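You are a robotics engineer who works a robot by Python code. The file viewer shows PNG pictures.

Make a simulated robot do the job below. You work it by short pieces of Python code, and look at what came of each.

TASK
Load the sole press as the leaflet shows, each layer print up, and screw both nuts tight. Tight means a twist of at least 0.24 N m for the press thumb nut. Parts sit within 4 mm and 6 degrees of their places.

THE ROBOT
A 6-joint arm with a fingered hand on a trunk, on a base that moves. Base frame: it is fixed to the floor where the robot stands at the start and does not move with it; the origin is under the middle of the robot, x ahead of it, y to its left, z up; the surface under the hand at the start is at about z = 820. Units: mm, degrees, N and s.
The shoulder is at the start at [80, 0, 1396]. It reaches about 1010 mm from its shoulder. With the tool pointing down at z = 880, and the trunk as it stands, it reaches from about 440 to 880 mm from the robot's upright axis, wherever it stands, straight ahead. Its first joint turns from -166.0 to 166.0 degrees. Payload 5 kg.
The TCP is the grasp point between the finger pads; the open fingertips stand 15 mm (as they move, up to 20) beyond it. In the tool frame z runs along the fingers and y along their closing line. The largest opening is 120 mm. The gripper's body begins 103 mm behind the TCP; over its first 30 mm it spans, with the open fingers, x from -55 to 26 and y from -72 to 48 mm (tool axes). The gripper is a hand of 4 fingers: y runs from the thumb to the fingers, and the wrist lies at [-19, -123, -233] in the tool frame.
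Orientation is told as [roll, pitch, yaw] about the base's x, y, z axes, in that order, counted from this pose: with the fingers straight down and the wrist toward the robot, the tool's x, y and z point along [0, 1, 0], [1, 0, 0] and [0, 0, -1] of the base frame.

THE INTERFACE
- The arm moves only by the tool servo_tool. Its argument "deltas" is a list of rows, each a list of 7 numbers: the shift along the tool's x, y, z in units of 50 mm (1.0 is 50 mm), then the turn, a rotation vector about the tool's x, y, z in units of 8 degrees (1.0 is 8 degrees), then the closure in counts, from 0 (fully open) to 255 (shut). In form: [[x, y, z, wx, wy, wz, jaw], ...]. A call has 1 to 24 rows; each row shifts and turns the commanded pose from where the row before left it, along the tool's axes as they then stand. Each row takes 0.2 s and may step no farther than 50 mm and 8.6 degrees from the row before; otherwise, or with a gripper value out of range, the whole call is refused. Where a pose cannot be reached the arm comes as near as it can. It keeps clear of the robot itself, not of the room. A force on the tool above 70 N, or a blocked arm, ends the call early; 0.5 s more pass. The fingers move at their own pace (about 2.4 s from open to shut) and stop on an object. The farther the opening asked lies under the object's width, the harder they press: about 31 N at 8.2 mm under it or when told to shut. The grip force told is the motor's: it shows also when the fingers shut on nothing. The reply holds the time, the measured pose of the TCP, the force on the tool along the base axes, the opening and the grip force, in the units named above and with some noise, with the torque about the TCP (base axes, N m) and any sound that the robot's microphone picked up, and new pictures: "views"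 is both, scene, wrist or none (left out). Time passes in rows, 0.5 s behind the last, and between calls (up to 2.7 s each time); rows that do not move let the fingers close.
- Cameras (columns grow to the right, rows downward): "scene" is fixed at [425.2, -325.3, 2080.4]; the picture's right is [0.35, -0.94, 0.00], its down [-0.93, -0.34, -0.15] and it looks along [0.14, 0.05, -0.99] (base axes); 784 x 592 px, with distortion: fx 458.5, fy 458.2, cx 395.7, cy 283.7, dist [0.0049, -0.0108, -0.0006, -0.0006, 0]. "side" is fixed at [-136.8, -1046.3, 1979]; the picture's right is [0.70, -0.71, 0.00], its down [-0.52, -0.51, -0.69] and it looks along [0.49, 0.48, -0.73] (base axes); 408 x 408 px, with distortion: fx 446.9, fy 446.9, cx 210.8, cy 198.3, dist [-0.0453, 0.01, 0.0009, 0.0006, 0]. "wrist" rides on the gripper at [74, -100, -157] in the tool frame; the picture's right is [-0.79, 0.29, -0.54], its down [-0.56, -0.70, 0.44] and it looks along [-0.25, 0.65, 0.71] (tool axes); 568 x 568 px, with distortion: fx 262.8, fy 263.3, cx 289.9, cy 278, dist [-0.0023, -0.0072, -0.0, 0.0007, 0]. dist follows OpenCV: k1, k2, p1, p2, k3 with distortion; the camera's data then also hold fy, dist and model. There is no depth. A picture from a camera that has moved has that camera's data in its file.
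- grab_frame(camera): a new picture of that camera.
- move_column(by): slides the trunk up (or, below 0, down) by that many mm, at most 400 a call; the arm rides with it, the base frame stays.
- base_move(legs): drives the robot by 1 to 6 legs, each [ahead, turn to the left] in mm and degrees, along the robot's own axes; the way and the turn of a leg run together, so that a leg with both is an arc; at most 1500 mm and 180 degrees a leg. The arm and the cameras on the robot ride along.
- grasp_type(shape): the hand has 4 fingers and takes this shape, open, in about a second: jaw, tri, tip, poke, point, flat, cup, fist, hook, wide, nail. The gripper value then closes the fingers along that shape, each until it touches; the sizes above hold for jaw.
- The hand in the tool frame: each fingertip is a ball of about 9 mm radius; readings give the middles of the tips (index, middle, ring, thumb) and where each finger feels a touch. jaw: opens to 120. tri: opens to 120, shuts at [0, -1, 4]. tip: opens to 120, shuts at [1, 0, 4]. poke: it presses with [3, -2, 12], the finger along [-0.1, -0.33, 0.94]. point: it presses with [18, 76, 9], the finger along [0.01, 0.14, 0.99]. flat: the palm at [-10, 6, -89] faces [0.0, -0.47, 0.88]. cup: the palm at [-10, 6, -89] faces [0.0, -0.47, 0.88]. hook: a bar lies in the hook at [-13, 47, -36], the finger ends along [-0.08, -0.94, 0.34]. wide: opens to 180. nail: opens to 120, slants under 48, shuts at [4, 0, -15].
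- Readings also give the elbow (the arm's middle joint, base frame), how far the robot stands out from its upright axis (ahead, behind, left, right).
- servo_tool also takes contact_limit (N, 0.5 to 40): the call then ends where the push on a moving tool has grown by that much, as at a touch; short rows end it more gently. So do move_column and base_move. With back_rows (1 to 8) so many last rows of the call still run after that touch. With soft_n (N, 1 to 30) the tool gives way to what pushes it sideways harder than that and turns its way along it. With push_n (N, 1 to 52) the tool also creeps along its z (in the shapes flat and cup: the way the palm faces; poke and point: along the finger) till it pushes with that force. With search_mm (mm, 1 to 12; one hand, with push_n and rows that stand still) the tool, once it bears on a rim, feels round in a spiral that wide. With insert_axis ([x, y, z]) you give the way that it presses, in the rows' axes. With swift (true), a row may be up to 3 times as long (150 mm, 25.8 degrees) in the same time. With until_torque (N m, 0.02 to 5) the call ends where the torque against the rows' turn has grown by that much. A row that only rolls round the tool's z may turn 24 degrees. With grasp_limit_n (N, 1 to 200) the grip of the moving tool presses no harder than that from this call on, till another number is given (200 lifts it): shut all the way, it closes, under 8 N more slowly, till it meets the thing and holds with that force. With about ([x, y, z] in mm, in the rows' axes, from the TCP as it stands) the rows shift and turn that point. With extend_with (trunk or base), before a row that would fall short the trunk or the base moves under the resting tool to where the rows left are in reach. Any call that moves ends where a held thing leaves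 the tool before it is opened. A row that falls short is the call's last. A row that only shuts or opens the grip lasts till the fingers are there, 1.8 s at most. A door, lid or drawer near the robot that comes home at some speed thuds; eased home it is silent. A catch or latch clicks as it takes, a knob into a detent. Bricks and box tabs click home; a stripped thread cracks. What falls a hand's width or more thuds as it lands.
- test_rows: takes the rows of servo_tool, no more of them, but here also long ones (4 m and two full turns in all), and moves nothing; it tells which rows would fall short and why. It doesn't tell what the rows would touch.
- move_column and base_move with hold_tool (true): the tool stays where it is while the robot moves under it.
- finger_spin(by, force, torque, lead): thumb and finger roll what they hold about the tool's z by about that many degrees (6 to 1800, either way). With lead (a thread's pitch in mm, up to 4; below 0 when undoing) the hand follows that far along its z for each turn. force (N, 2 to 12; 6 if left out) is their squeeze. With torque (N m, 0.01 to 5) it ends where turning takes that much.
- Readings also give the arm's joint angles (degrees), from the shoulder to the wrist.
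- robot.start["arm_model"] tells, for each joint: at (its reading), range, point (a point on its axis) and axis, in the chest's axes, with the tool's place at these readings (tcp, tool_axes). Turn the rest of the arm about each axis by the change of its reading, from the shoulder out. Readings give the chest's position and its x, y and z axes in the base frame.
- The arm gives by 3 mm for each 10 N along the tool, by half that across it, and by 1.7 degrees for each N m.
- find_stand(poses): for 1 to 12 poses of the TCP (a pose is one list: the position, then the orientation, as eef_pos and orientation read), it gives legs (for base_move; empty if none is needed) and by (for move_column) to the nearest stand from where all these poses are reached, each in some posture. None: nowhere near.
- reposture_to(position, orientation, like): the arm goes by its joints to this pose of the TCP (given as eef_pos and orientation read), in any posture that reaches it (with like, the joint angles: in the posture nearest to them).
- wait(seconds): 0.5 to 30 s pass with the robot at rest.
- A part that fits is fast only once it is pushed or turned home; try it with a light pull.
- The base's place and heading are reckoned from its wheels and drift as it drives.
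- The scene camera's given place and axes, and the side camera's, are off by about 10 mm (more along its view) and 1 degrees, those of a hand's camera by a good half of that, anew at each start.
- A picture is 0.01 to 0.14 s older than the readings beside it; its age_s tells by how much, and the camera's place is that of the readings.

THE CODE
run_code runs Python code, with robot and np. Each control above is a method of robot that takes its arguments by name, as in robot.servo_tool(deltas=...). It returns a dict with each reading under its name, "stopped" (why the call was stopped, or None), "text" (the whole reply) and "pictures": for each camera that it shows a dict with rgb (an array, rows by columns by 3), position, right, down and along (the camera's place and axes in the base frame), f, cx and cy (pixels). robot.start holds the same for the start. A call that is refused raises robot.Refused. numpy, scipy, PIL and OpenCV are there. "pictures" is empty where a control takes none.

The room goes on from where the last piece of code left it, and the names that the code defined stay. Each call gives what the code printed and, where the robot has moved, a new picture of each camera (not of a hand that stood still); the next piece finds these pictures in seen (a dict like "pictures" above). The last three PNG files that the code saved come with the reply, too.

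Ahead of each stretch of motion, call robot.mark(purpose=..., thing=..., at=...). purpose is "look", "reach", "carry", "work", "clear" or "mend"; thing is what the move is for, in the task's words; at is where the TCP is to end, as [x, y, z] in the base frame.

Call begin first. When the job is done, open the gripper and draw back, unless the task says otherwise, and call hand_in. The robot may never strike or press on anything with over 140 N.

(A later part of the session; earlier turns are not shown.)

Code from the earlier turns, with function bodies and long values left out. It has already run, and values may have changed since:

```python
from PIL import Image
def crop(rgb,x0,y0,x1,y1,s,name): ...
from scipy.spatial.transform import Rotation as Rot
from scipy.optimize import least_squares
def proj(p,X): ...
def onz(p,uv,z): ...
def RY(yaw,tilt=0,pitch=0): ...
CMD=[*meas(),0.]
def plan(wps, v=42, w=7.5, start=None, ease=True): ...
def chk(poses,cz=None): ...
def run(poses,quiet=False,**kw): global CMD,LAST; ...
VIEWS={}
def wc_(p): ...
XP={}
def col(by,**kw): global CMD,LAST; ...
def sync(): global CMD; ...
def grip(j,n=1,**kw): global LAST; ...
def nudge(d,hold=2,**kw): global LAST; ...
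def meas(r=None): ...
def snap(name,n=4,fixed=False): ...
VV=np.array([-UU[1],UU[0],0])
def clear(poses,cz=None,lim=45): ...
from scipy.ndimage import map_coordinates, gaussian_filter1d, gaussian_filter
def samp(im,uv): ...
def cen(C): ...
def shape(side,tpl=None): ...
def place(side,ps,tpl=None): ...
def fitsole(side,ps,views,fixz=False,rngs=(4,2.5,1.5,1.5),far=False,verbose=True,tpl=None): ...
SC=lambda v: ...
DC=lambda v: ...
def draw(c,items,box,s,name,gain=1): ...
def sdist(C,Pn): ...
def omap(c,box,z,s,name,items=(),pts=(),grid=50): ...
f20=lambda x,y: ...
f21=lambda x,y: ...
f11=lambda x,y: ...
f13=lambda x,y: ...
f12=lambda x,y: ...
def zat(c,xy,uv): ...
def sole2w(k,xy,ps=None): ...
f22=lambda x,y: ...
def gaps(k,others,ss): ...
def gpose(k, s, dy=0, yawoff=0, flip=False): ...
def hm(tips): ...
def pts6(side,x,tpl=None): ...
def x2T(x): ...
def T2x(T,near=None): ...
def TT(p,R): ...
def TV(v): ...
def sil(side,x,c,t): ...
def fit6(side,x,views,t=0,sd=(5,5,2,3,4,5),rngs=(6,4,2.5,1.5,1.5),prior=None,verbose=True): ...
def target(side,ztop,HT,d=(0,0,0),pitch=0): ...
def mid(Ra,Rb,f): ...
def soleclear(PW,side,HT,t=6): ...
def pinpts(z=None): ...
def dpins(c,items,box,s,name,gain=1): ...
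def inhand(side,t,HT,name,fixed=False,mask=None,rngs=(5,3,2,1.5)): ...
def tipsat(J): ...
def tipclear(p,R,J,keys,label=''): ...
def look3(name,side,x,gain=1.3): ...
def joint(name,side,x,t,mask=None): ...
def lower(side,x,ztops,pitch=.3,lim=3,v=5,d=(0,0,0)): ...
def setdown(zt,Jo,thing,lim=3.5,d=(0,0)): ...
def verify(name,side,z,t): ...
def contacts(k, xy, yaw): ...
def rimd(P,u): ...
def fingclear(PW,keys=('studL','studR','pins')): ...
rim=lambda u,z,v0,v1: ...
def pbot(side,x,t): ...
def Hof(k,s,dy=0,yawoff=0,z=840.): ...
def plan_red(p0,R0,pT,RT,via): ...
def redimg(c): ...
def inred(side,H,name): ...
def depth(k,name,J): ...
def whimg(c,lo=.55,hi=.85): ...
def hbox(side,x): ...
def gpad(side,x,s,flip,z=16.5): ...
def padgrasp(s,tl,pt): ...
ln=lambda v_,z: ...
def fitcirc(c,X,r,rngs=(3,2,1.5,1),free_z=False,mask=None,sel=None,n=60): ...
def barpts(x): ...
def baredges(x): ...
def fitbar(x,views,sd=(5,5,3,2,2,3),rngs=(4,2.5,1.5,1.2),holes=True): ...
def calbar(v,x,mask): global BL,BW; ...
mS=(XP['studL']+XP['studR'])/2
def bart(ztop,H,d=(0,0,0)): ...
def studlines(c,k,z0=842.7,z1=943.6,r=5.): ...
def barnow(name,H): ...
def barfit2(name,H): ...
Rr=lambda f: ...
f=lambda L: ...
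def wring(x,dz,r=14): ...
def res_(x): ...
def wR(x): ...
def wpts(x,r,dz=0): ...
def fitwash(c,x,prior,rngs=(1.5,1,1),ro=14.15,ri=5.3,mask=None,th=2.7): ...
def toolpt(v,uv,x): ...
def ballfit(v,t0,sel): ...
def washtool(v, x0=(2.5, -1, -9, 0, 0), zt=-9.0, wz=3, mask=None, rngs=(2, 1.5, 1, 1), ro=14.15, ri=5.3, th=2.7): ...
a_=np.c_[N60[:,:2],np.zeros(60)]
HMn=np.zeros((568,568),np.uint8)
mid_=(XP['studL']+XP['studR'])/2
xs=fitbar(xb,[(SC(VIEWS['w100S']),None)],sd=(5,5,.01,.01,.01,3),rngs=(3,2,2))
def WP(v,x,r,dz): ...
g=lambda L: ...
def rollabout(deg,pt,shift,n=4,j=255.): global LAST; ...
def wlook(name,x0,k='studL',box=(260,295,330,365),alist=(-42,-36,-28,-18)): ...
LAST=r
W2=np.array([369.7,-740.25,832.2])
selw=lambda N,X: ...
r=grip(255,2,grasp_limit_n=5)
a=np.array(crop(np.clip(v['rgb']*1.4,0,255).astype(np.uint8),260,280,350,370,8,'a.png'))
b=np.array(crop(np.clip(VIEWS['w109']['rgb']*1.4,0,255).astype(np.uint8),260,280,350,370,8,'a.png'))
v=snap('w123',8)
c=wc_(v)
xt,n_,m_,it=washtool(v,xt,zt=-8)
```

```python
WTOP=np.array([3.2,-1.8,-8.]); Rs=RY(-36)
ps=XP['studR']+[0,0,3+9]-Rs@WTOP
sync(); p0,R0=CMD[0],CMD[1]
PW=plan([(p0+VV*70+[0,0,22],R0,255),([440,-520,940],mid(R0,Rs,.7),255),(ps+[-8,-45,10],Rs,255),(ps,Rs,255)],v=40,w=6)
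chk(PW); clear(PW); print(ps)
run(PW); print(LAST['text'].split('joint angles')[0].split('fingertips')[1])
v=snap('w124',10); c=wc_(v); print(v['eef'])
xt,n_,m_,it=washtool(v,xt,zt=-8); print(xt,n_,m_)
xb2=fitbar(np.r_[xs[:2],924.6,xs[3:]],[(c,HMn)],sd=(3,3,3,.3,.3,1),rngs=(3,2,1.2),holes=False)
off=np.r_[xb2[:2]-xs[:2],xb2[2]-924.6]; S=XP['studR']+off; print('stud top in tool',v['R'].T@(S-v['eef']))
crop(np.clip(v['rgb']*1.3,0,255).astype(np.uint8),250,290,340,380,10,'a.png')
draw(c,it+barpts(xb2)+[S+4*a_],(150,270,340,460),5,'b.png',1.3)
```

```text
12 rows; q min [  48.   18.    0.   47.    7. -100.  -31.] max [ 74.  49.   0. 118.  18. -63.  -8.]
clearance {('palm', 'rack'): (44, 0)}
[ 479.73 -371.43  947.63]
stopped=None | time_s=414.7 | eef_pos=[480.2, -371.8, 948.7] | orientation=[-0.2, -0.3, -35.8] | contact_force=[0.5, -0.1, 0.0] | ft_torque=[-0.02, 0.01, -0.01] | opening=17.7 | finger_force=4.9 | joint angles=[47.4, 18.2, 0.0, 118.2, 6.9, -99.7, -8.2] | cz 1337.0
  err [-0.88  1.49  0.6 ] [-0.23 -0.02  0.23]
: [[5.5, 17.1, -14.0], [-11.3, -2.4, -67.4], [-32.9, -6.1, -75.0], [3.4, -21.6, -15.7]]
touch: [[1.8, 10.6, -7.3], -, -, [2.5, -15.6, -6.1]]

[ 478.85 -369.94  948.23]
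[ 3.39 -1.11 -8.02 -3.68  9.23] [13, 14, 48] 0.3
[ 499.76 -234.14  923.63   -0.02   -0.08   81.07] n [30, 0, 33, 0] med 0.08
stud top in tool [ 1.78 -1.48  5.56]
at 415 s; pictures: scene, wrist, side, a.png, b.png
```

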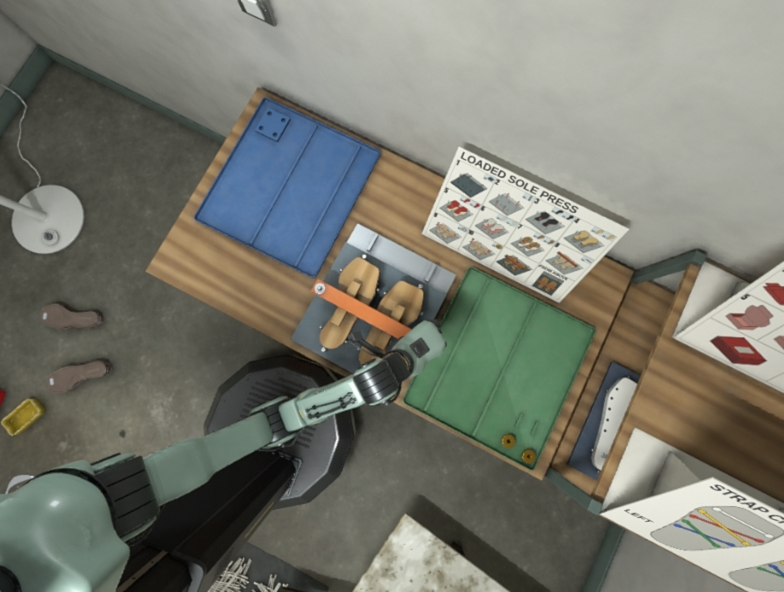

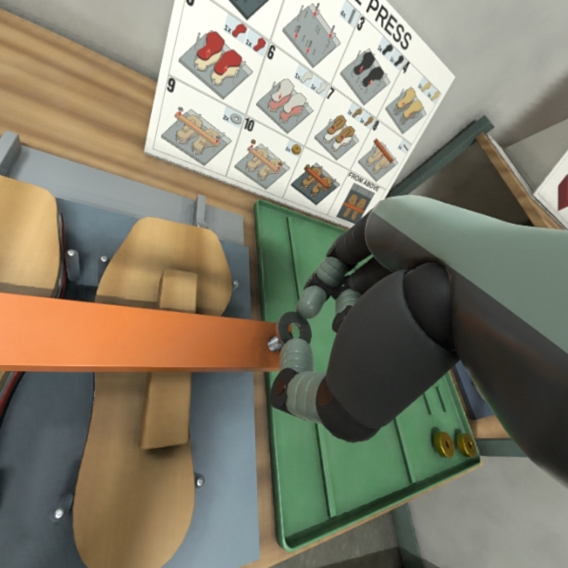

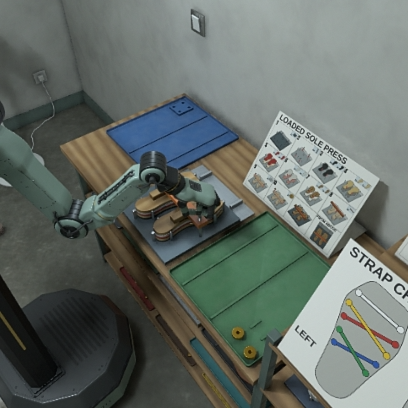

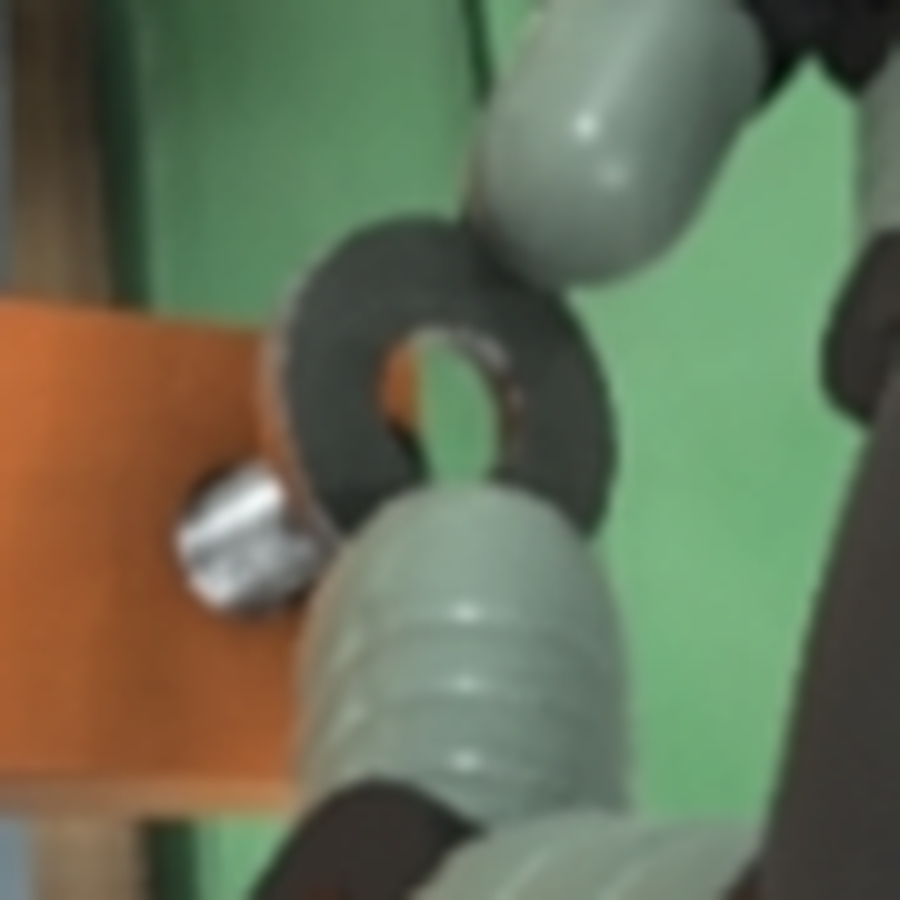

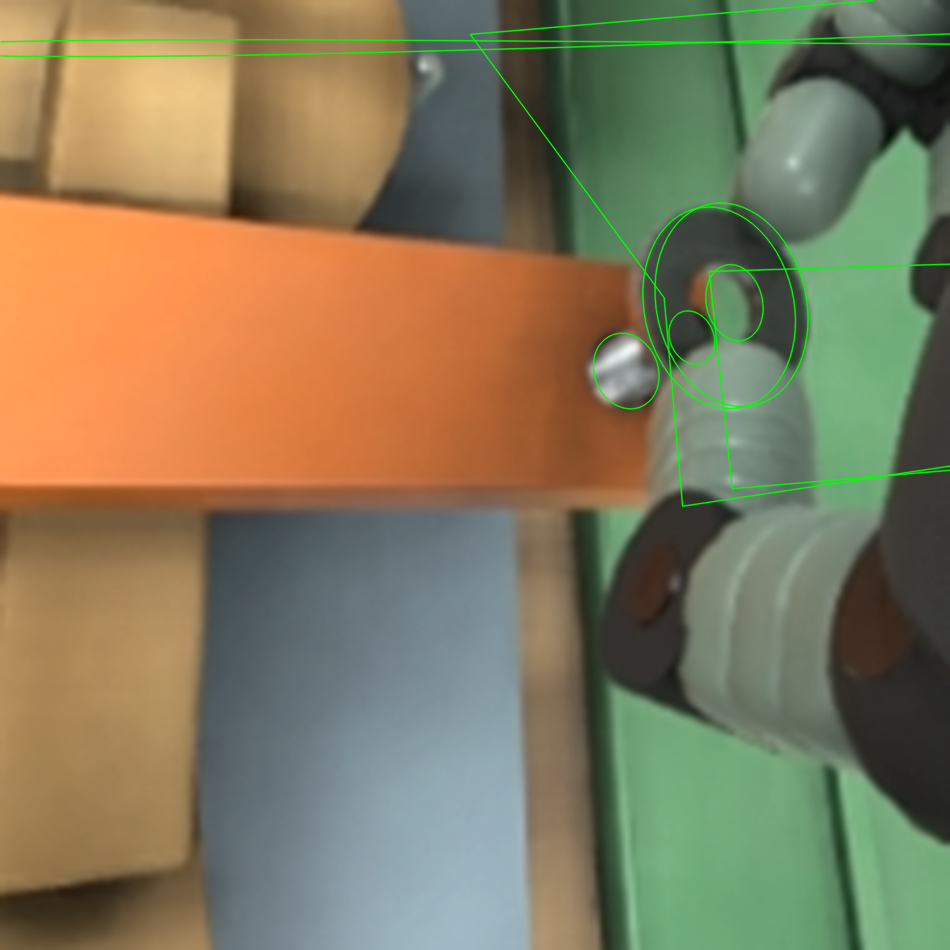

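```python
def wbest(v,x0,zt=-8,alist=(-4,0,4),dxs=(-1,0,1,2),dys=(-1,0,1)):
    out=[]
    for a0 in alist:
      for dx in dxs:
        for dy in dys:
            x=np.array(x0,float); x[4]=a0; x[0]+=dx; x[1]+=dy; x[3]=0
            o=washtool(v,x,zt=zt,rngs=(1.2,1,1)); out.append((sum(o[1])-100*o[2],o))
    out.sort(key=lambda t:-t[0])
    for sc,o in out[:4]: print(round(sc),np.round(o[0],2),o[1],o[2])
    return out[0][1]
xt,n_,m_,it=wbest(v,[3.5,-1.5,-8,0,0])
g=lambda L:np.array(L,float)/10-.5+[250,290]
zb=923.7; Sx=XP['studR'][:2]; d=Sx-c['position'][:2]; d/=np.linalg.norm(d); n=np.array([-d[1],d[0]])
T=x2T(xb2); e=T[:3,0]
P=onz(c,g([(414,350),(420,400)]),zb); print('bar end along',(P-(T[:3,3]-153*e))@e)
hole=T[:3,3]-135*e; fc=fitcirc(c,np.r_[hole[:2],zb],6,rngs=(1.5,1,1),sel=lambda N,X:N[:,:2]@d<.1); print('hole arc',fc,(fc[0]-hole)@T[:3,:3])
print('xs hole - XP',(x2T(xs)[:3,3]-135*x2T(xs)[:3,0])[:2]-(mS[:2]+ (XP['studR'][:2]-mid_[:2])))
box=(262,328,292,358); crop(np.clip(v['rgb']*1.3,0,255).astype(np.uint8),*box,30,'a.png')
draw(c,it+[S+4*a_,S+5*a_-[0,0,1],np.r_[S[:2],zb]+5*a_]+[np.array([np.r_[S[:2]+sg*5*n,z] for z in (zb,942)]) for sg in (1,-1)],(260,305,320,365),15,'b.png',1.3)
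```

```text
52 [ 3.39 -1.03 -8.01 -2.28  8.62] [15, 13, 49] 0.25
52 [ 5.39 -2.85 -8.    2.14  9.01] [7, 10, 54] 0.19
51 [ 4.83 -1.61 -7.98  1.27 -1.36] [17, 10, 47] 0.23
51 [ 5.41 -2.8  -8.    2.41  8.99] [6, 10, 54] 0.19
bar end along [0.85 0.77]
hole arc (array([ 477.54, -366.51,  923.7 ]), np.float64(5.16), 30, np.float64(0.24)) [0.78 1.42 0.25]
xs hole - XP [0.1  0.15]
at 415 s; pictures: a.png, b.png
```

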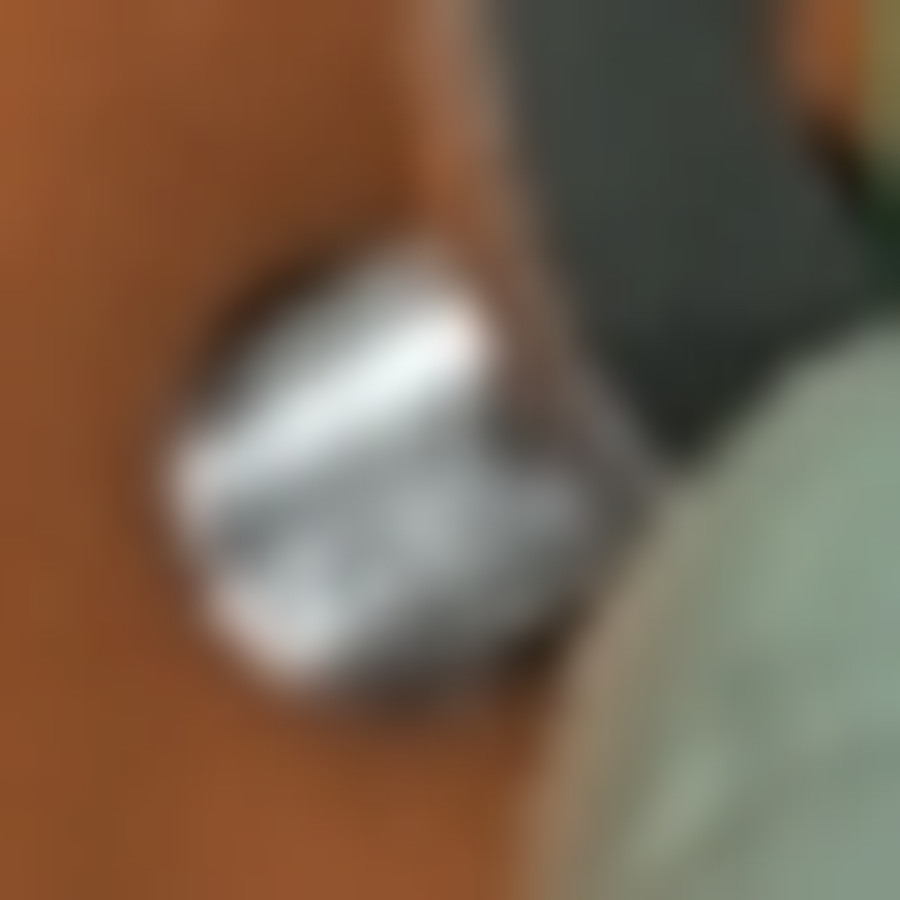

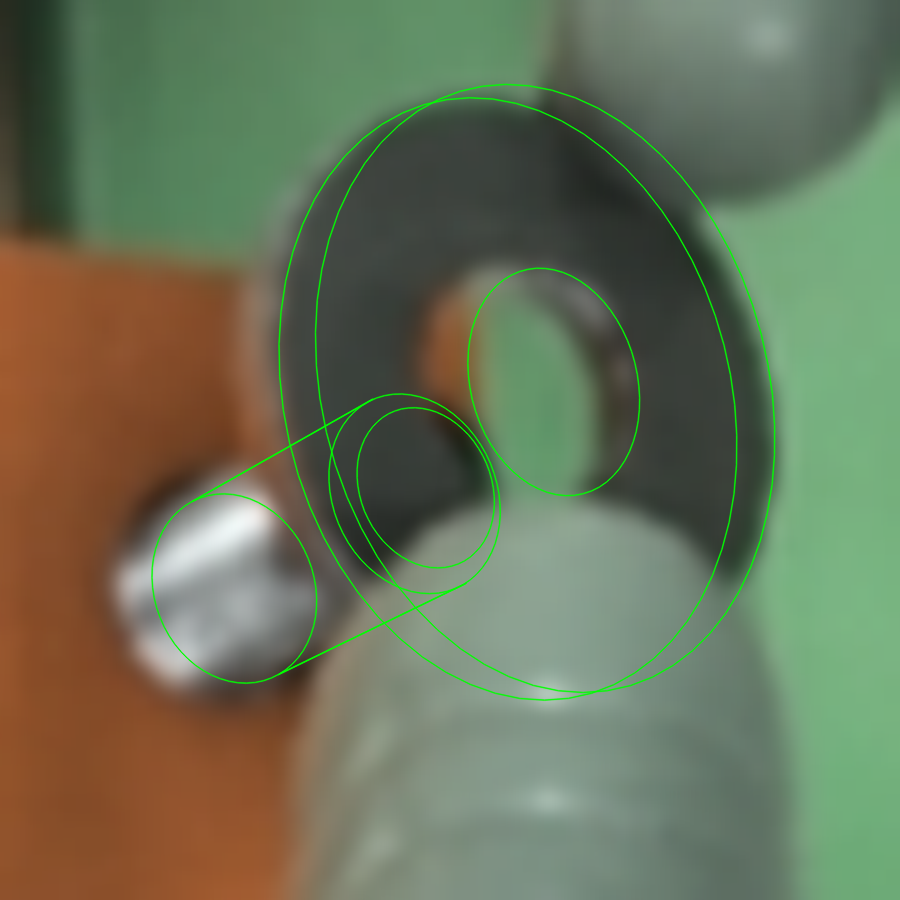

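```python
sync(); p,R=CMD[0],CMD[1]; d_=R@[-2.3,-.25,0]; d_[2]=-8.3
run([(p+d_*[.6,.6,.4],R,255),(p+d_*[1,1,.8],R,255),(p+d_,R,255)])
def look2(name,x0,k='studR',zt=-8):
    v=snap(name,12); c=wc_(v)
    x,n_,m_,it=wbest(v,x0,zt=zt,alist=(x0[4],),dxs=(-.5,0,.5),dys=(-.5,0,.5))
    xb2=fitbar(np.r_[xs[:2],924.6,xs[3:]],[(c,HMn)],sd=(3,3,3,.3,.3,1),rngs=(3,2,1.2),holes=False)
    T=x2T(xb2); S=T[:3,3]-135*T[:3,0]; S=np.r_[S[:2],xb2[2]+19]; print(v['eef'],'bar hole axis at stud top, tool',v['R'].T@(S-v['eef']))
    box=(275,310,315,350); a=np.array(crop(np.clip(v['rgb']*1.8,0,255).astype(np.uint8),*box,18,'a.png'))
    draw(c,it+[S+3.9*a_,WP(v,x,5.3,2.8)],box,18,'a.png',1.8); Image.fromarray(np.hstack([a,np.array(Image.open('a.png'))])).save('a.png')
    draw(c,it,(255,295,335,375),11,'b.png',1.4)
    return v,x,S
v,xt,S=look2('w125',[4.8,-1.6,-8,1,-1])
```

```text
stopped=None | time_s=415.6 | eef_pos=[478.1, -372.5, 939.6] | orientation=[-0.1, -0.2, -35.8] | contact_force=[-0.2, 0.3, 0.2] | ft_torque=[0.03, -0.03, 0.0] | opening=17.7 | finger_force=4.3 | joint angles=[47.8, 17.4, 0.0, 117.5, 7.2, -98.3, -8.6] | cz 1337.0
  err [ 1.01 -2.26 -1.03] [-0.02 -0.05  0.11]
51 [ 4.61 -2.26 -7.98 -2.92  0.1 ] [15, 12, 46] 0.22
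51 [ 4.64 -2.25 -7.98 -2.74  0.04] [15, 11, 44] 0.19
51 [ 4.61 -2.26 -7.98 -2.92  0.09] [15, 12, 46] 0.22
50 [ 3.14 -0.18 -4.74 -4.9  -1.1 ] [15, 11, 46] 0.22
[ 501.26 -234.28  923.33   -0.02   -0.04   81.16] n [28, 0, 33, 0] med 0.12
[ 478.32 -373.91  938.9 ] bar hole axis at stud top, tool [ 6.34 -1.85 -3.45]
at 416 s; pictures: scene, wrist, side, a.png, b.png
```

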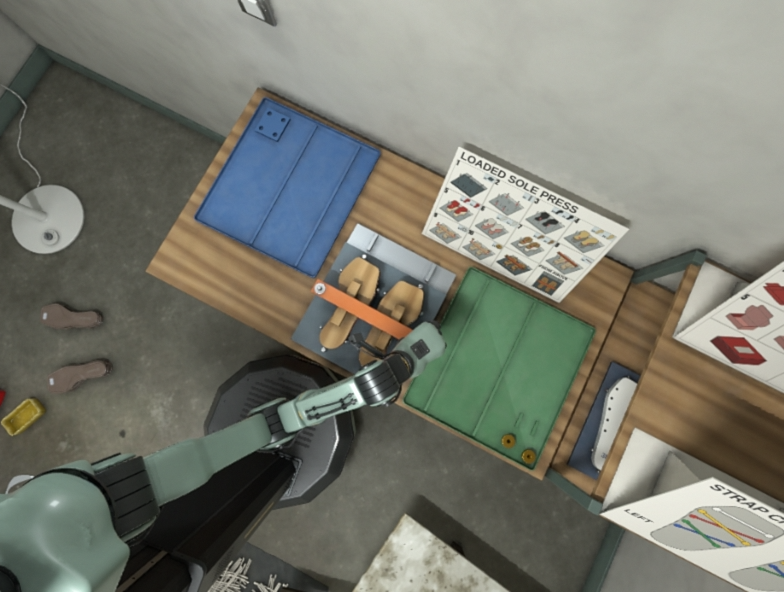

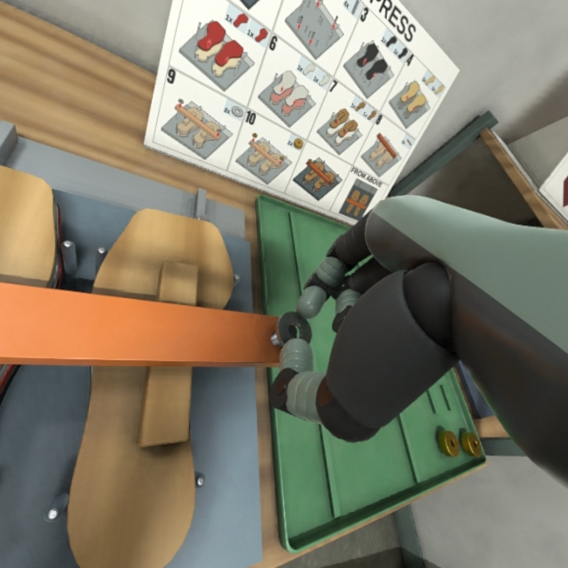

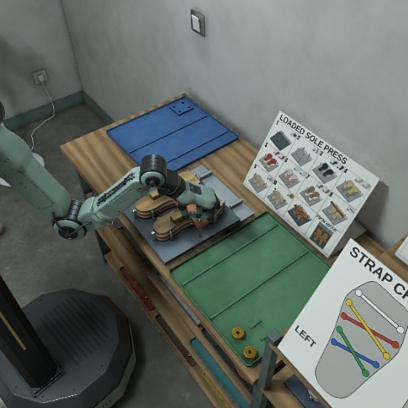

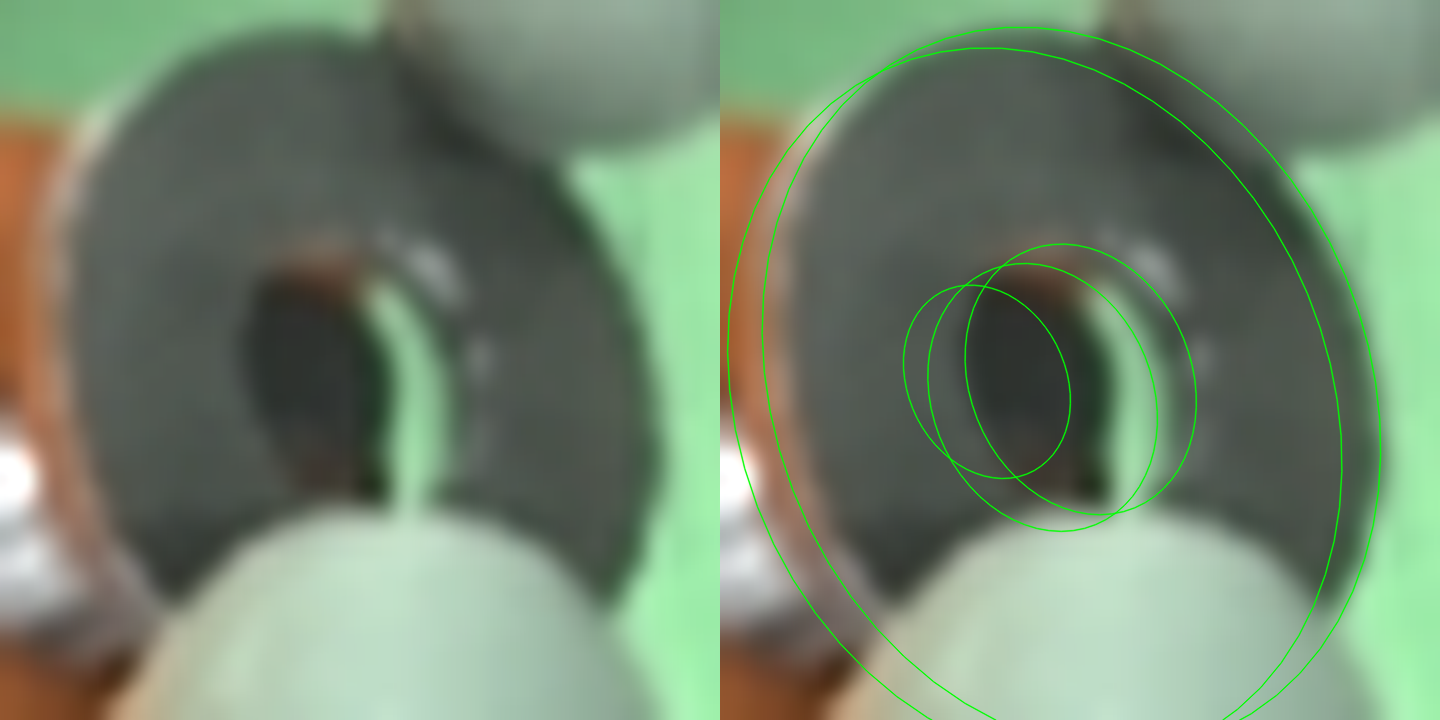

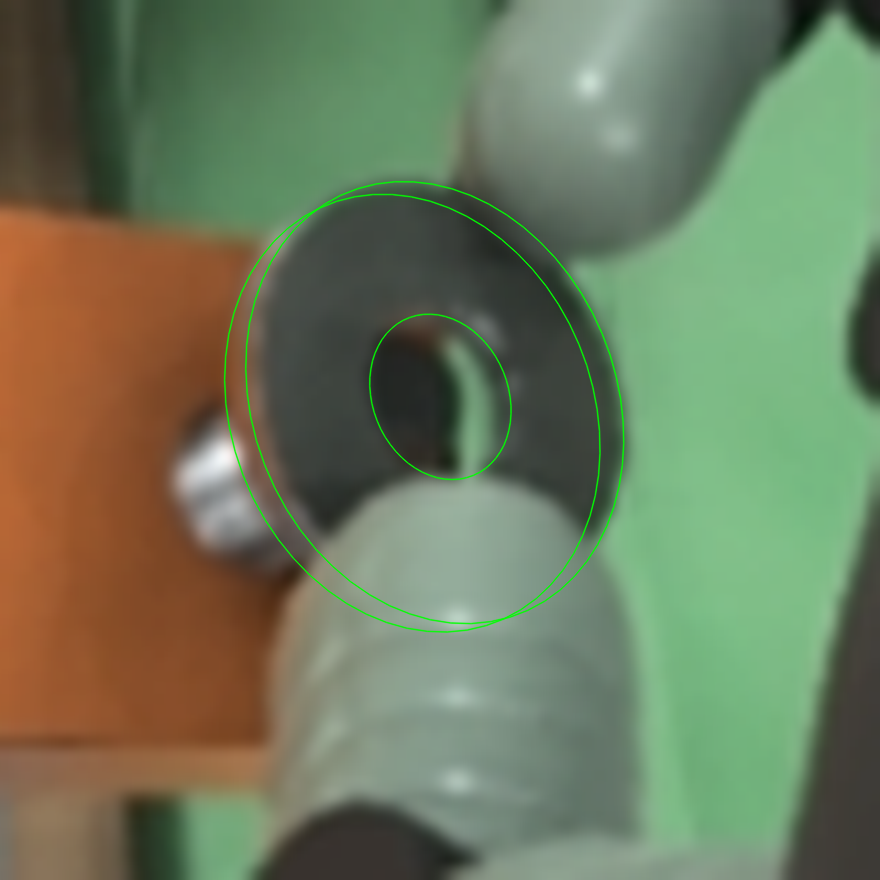

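```python
def studsil(v,uv,zt,x0):
    # stud top centre (tool frame, at tool height zt) from points on its tip's outline
    c=wc_(v); from scipy.spatial import ConvexHull
    a2_=np.linspace(0,6.283,180); C=np.c_[np.cos(a2_),np.sin(a2_),0*a2_]
    def f(y):
        S=v['eef']+v['R']@np.r_[y,zt]; P=proj(c,np.vstack([S+3.9*C,S+5*C-[0,0,1.2],S+5*C-[0,0,15]])); h=ConvexHull(P).equations
        return np.max(uv@h[:,:2].T+h[:,2],axis=1)
    s=least_squares(f,x0,diff_step=1e-2); return s.x,np.round(s.fun,2)
def refine(v,uv,nrm,rng=1.2):
    t=np.arange(-rng-1,rng+1.01,.1); pr=samp(v['rgb'],uv[:,None]+t[None,:,None]*nrm[:,None]); g_=np.linalg.norm(gaussian_filter1d(pr,4,axis=1,order=1),axis=2); g_[:,:10]=0; g_[:,-10:]=0
    return uv+t[np.argmax(g_,1)][:,None]*nrm
g=lambda L:np.array(L,float)/18-.5+[275,310]
uv=g([(300,277),(340,292),(370,325),(390,380),(392,430),(388,480)]); nrm=uv-g([(290,400)]); nrm/=np.linalg.norm(nrm,axis=1,keepdims=True); uv=refine(v,uv,nrm,.6)
for zt in (-3.45,): print(studsil(v,uv,zt,np.array([5.,-1.5])))
# washer: top-face edge and both hole edges by hand
top=g([(300,30),(200,55),(110,150),(72,260),(72,380),(100,490),(150,580),(600,215),(645,330),(662,450),(645,550)])
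ht=g([(243,350),(260,280),(330,238),(270,455)]); hb=g([(400,290),(435,350),(450,420),(440,490)])
def fw(y):
    x=np.r_[y[0],y[1],-8,y[2],y[3]]; a3=np.linspace(0,6.283,720); C=np.c_[np.cos(a3),np.sin(a3),0*a3]; Rr=Rot.from_rotvec(np.radians([x[3],x[4],0])).as_matrix()
    P=lambda r,dz:proj(c,v['eef']+(x[:3]+(C*r+[0,0,dz])@Rr.T)@v['R'].T)
    def D(pts,Q):
        k=np.argmin(np.linalg.norm(pts[:,None]-Q[None],axis=2),1); tg=Q[(k+1)%720]-Q[k-1]; nn=np.c_[tg[:,1],-tg[:,0]]/np.linalg.norm(tg,axis=1,keepdims=True); return np.sum((pts-Q[k])*nn,1)
    return np.r_[D(top,P(y[4],0)),D(ht,P(y[5],0)),D(hb,P(y[5],y[6])),(y[6]-3)*.5]
c=wc_(v); s=least_squares(fw,[4.6,-2,0,0,14,5.4,3]); print(np.round(s.x,2),np.round(s.fun,2))
# same for the first washer just before it caught
v1=VIEWS['w112']; g1=lambda L:np.array(L,float)/18-.5+[270,305]
print('w112',studsil(v1,g1([(440,410),(480,420),(520,445)]),-8+3.56,np.array([2.,-2])))
```

```text
(array([ 4.32, -0.76]), array([ 0.14,  0.05,  0.2 , -0.17, -0.53,  0.56]))
[ 4.13 -1.94 -2.23  2.12 13.97  5.96  3.18] [ 0.02  0.21  0.02 -0.01 -0.11 -0.09 -0.23  0.24  0.05  0.07 -0.14  0.16  0.16 -0.5   0.27  0.11 -0.11 -0.13  0.1   0.09]
w112 (array([ 0.83, -1.29]), array([ 0.03, -0.07,  0.04]))
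at 416 s; pictures: none, as the robot has not moved
```

```python
R=meas()[1]; nudge(R@[.2,.8,0]+[0,0,-1.9],hold=1); print(LAST.get('touch'))
v,xt,S=look2('w126',[4.5,-2,-8,-2,0])
```

```text
stopped=None | time_s=416.4 | eef_pos=[478.2, -372.9, 937.9] | orientation=[-0.1, -0.2, -35.8] | contact_force=[-0.4, 0.6, -0.4] | ft_torque=[0.04, -0.02, -0.01] | opening=16.5 | finger_force=5.3 | joint angles=[47.8, 17.3, 0.0, 117.2, 7.2, -98.0, -8.7] | cz 1337.0
  moved [-0.78 -0.76  0.6 ] mean force None
[[2.8, 10.8, -6.0], None, None, [0.1, -15.5, -6.2]]
59 [ 4.62 -1.8  -7.99  1.53 -0.62] [16, 10, 46] 0.13
58 [ 4.63 -1.8  -7.99  1.57 -0.63] [16, 10, 46] 0.14
57 [ 4.6  -1.83 -7.99  1.29 -0.51] [16, 10, 45] 0.14
57 [ 4.6  -1.83 -7.99  1.31 -0.53] [16, 10, 45] 0.14
[ 500.17 -234.15  925.89   -0.04   -0.04   81.08] n [28, 0, 32, 0] med 0.1
[ 477.53 -374.67  939.5 ] bar hole axis at stud top, tool [ 6.78 -2.78 -5.42]
at 416 s; pictures: scene, wrist, side, a.png, b.png
```

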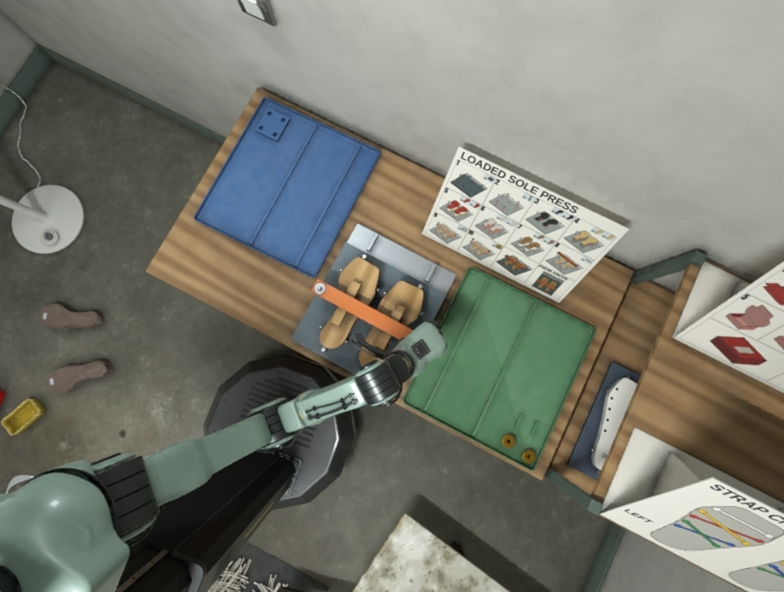

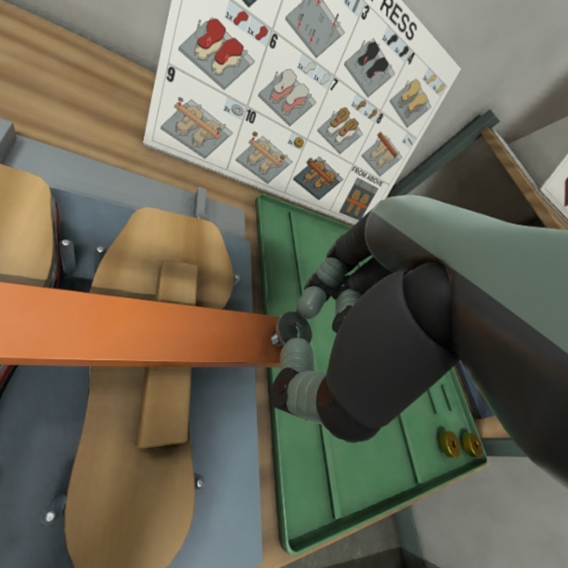

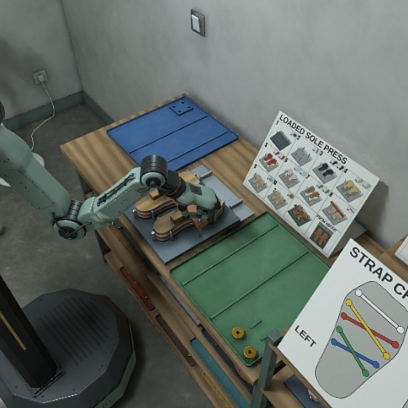

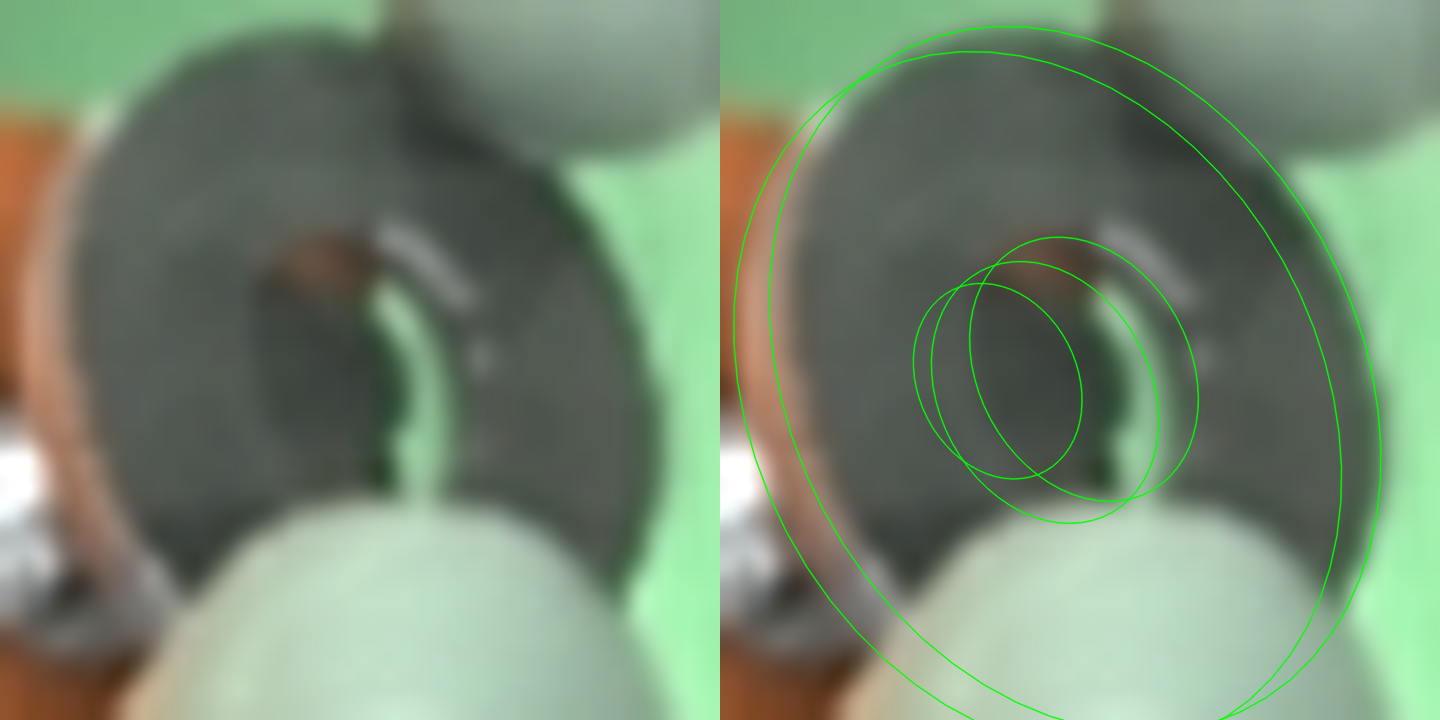

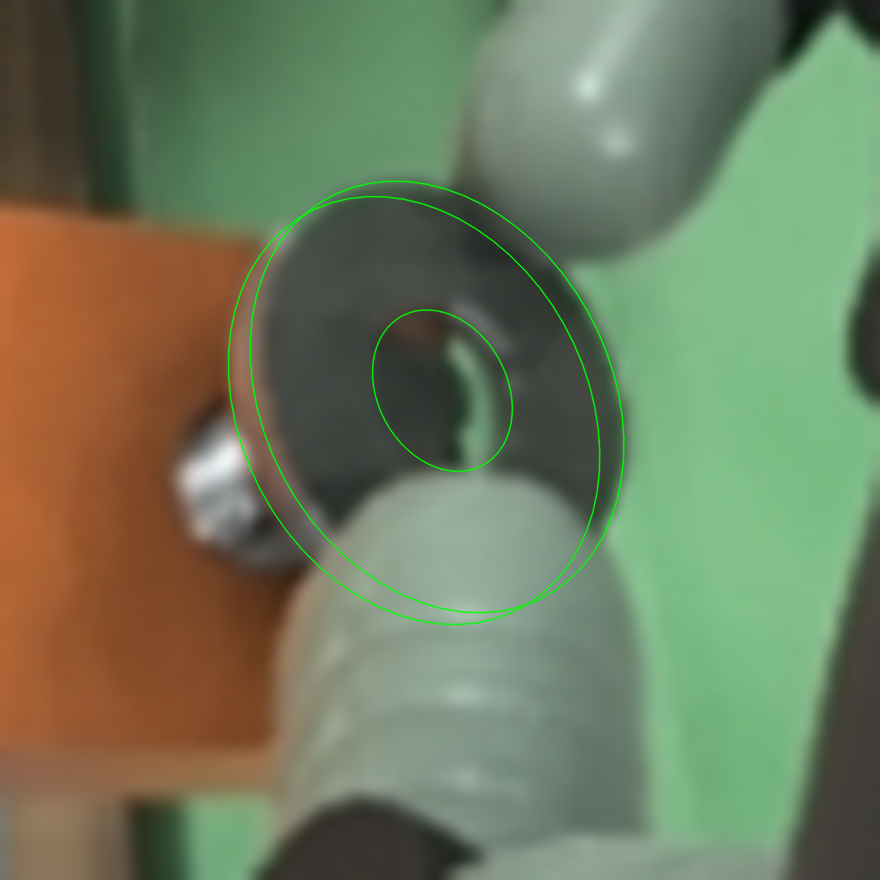

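```python
uv=g([(320,295),(350,302),(380,325),(402,365),(410,405)]); nrm=uv-g([(300,400)]); nrm/=np.linalg.norm(nrm,axis=1,keepdims=True); uv2=refine(v,uv,nrm,.5)
for zt in (-5.4,-6.1): print(zt,studsil(v,uv,zt,np.array([5.,-1.5])),studsil(v,uv2,zt,np.array([5.,-1.5])))
r=robot.wait(seconds=.5); print(r['mean force'],r['fingertips'],r.get('touch'))
crop(np.clip(v['rgb']*2.5,0,255).astype(np.uint8),284,319,306,341,40,'a.png')
```

```text
-5.4 (array([ 4.5 , -2.26]), array([-0.28,  0.13,  0.27,  0.06, -0.24])) (array([ 4.62, -2.05]), array([-0.27,  0.19,  0.2 , -0.03, -0.14]))
-6.1 (array([ 4.83, -2.72]), array([-0.28,  0.13,  0.27,  0.06, -0.24])) (array([ 4.95, -2.51]), array([-0.27,  0.19,  0.2 , -0.03, -0.15]))
[0.14, 0.17, 0.06] [[4.4, 17.4, -13.5], [-11.3, -2.4, -67.4], [-32.6, -6.1, -76.4], [3.5, -21.5, -16.6]] [[1.4, 11.2, -6.3], None, None, [0.2, -15.5, -6.0]]
at 417 s; pictures: scene, wrist, side, a.png
```

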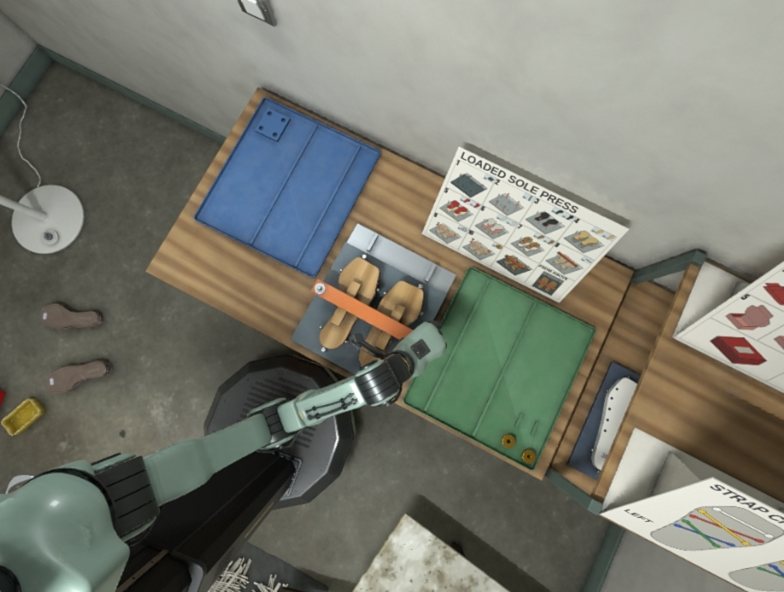

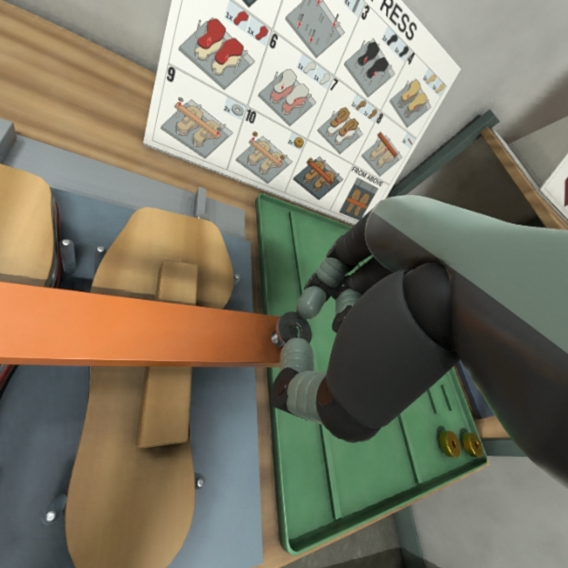

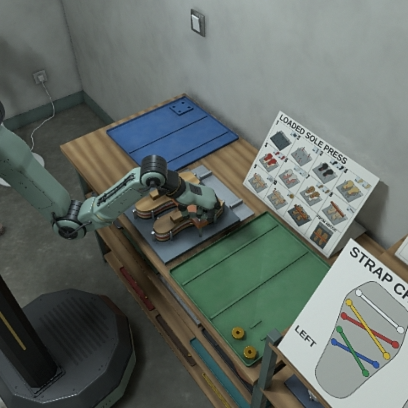

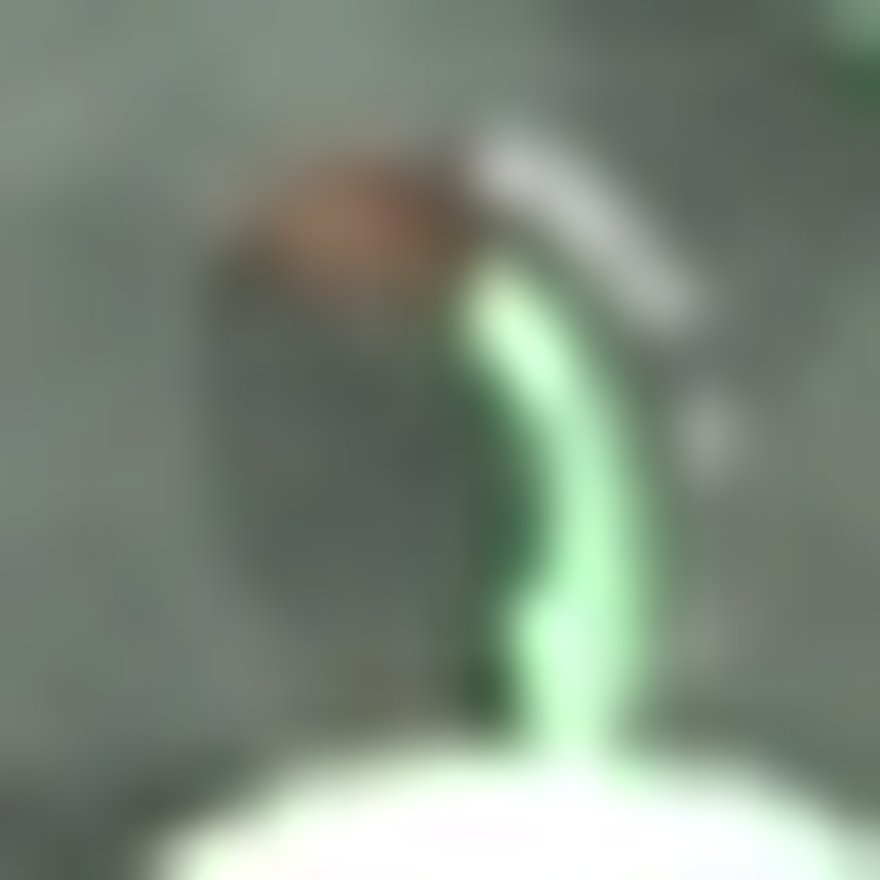

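```python
R=meas()[1]; nudge(R@[0,-.2,0]+[0,0,-3.2],hold=1); print(LAST.get('touch'))
v,xt,S=look2('w127',xt)
```

```text
stopped=None | time_s=417.4 | eef_pos=[478.6, -373.8, 934.4] | orientation=[-0.1, -0.2, -35.8] | contact_force=[0.2, 0.8, -0.1] | ft_torque=[0.0, 0.01, 0.0] | opening=16.5 | finger_force=5.3 | joint angles=[47.8, 17.0, 0.0, 117.0, 7.2, -97.5, -8.8] | cz 1336.9
  moved [ 1.53 -0.17 -4.69] mean force None
[[2.4, 11.4, -6.3], None, None, [0.8, -14.7, -5.8]]
63 [ 4.68 -2.07 -7.99  1.19 -1.51] [15, 12, 52] 0.16
63 [ 4.68 -2.07 -7.99  1.19 -1.52] [15, 12, 52] 0.16
62 [ 4.68 -2.07 -7.99  1.19 -1.51] [15, 12, 52] 0.17
62 [ 4.68 -2.07 -7.99  1.2  -1.51] [15, 12, 52] 0.17
[ 501.73 -234.34  924.66   -0.03   -0.06   81.13] n [28, 0, 32, 0] med 0.1
[ 478.99 -374.7   934.76] bar hole axis at stud top, tool [ 6.77 -2.47 -8.92]
at 417 s; pictures: scene, wrist, side, a.png, b.png
```

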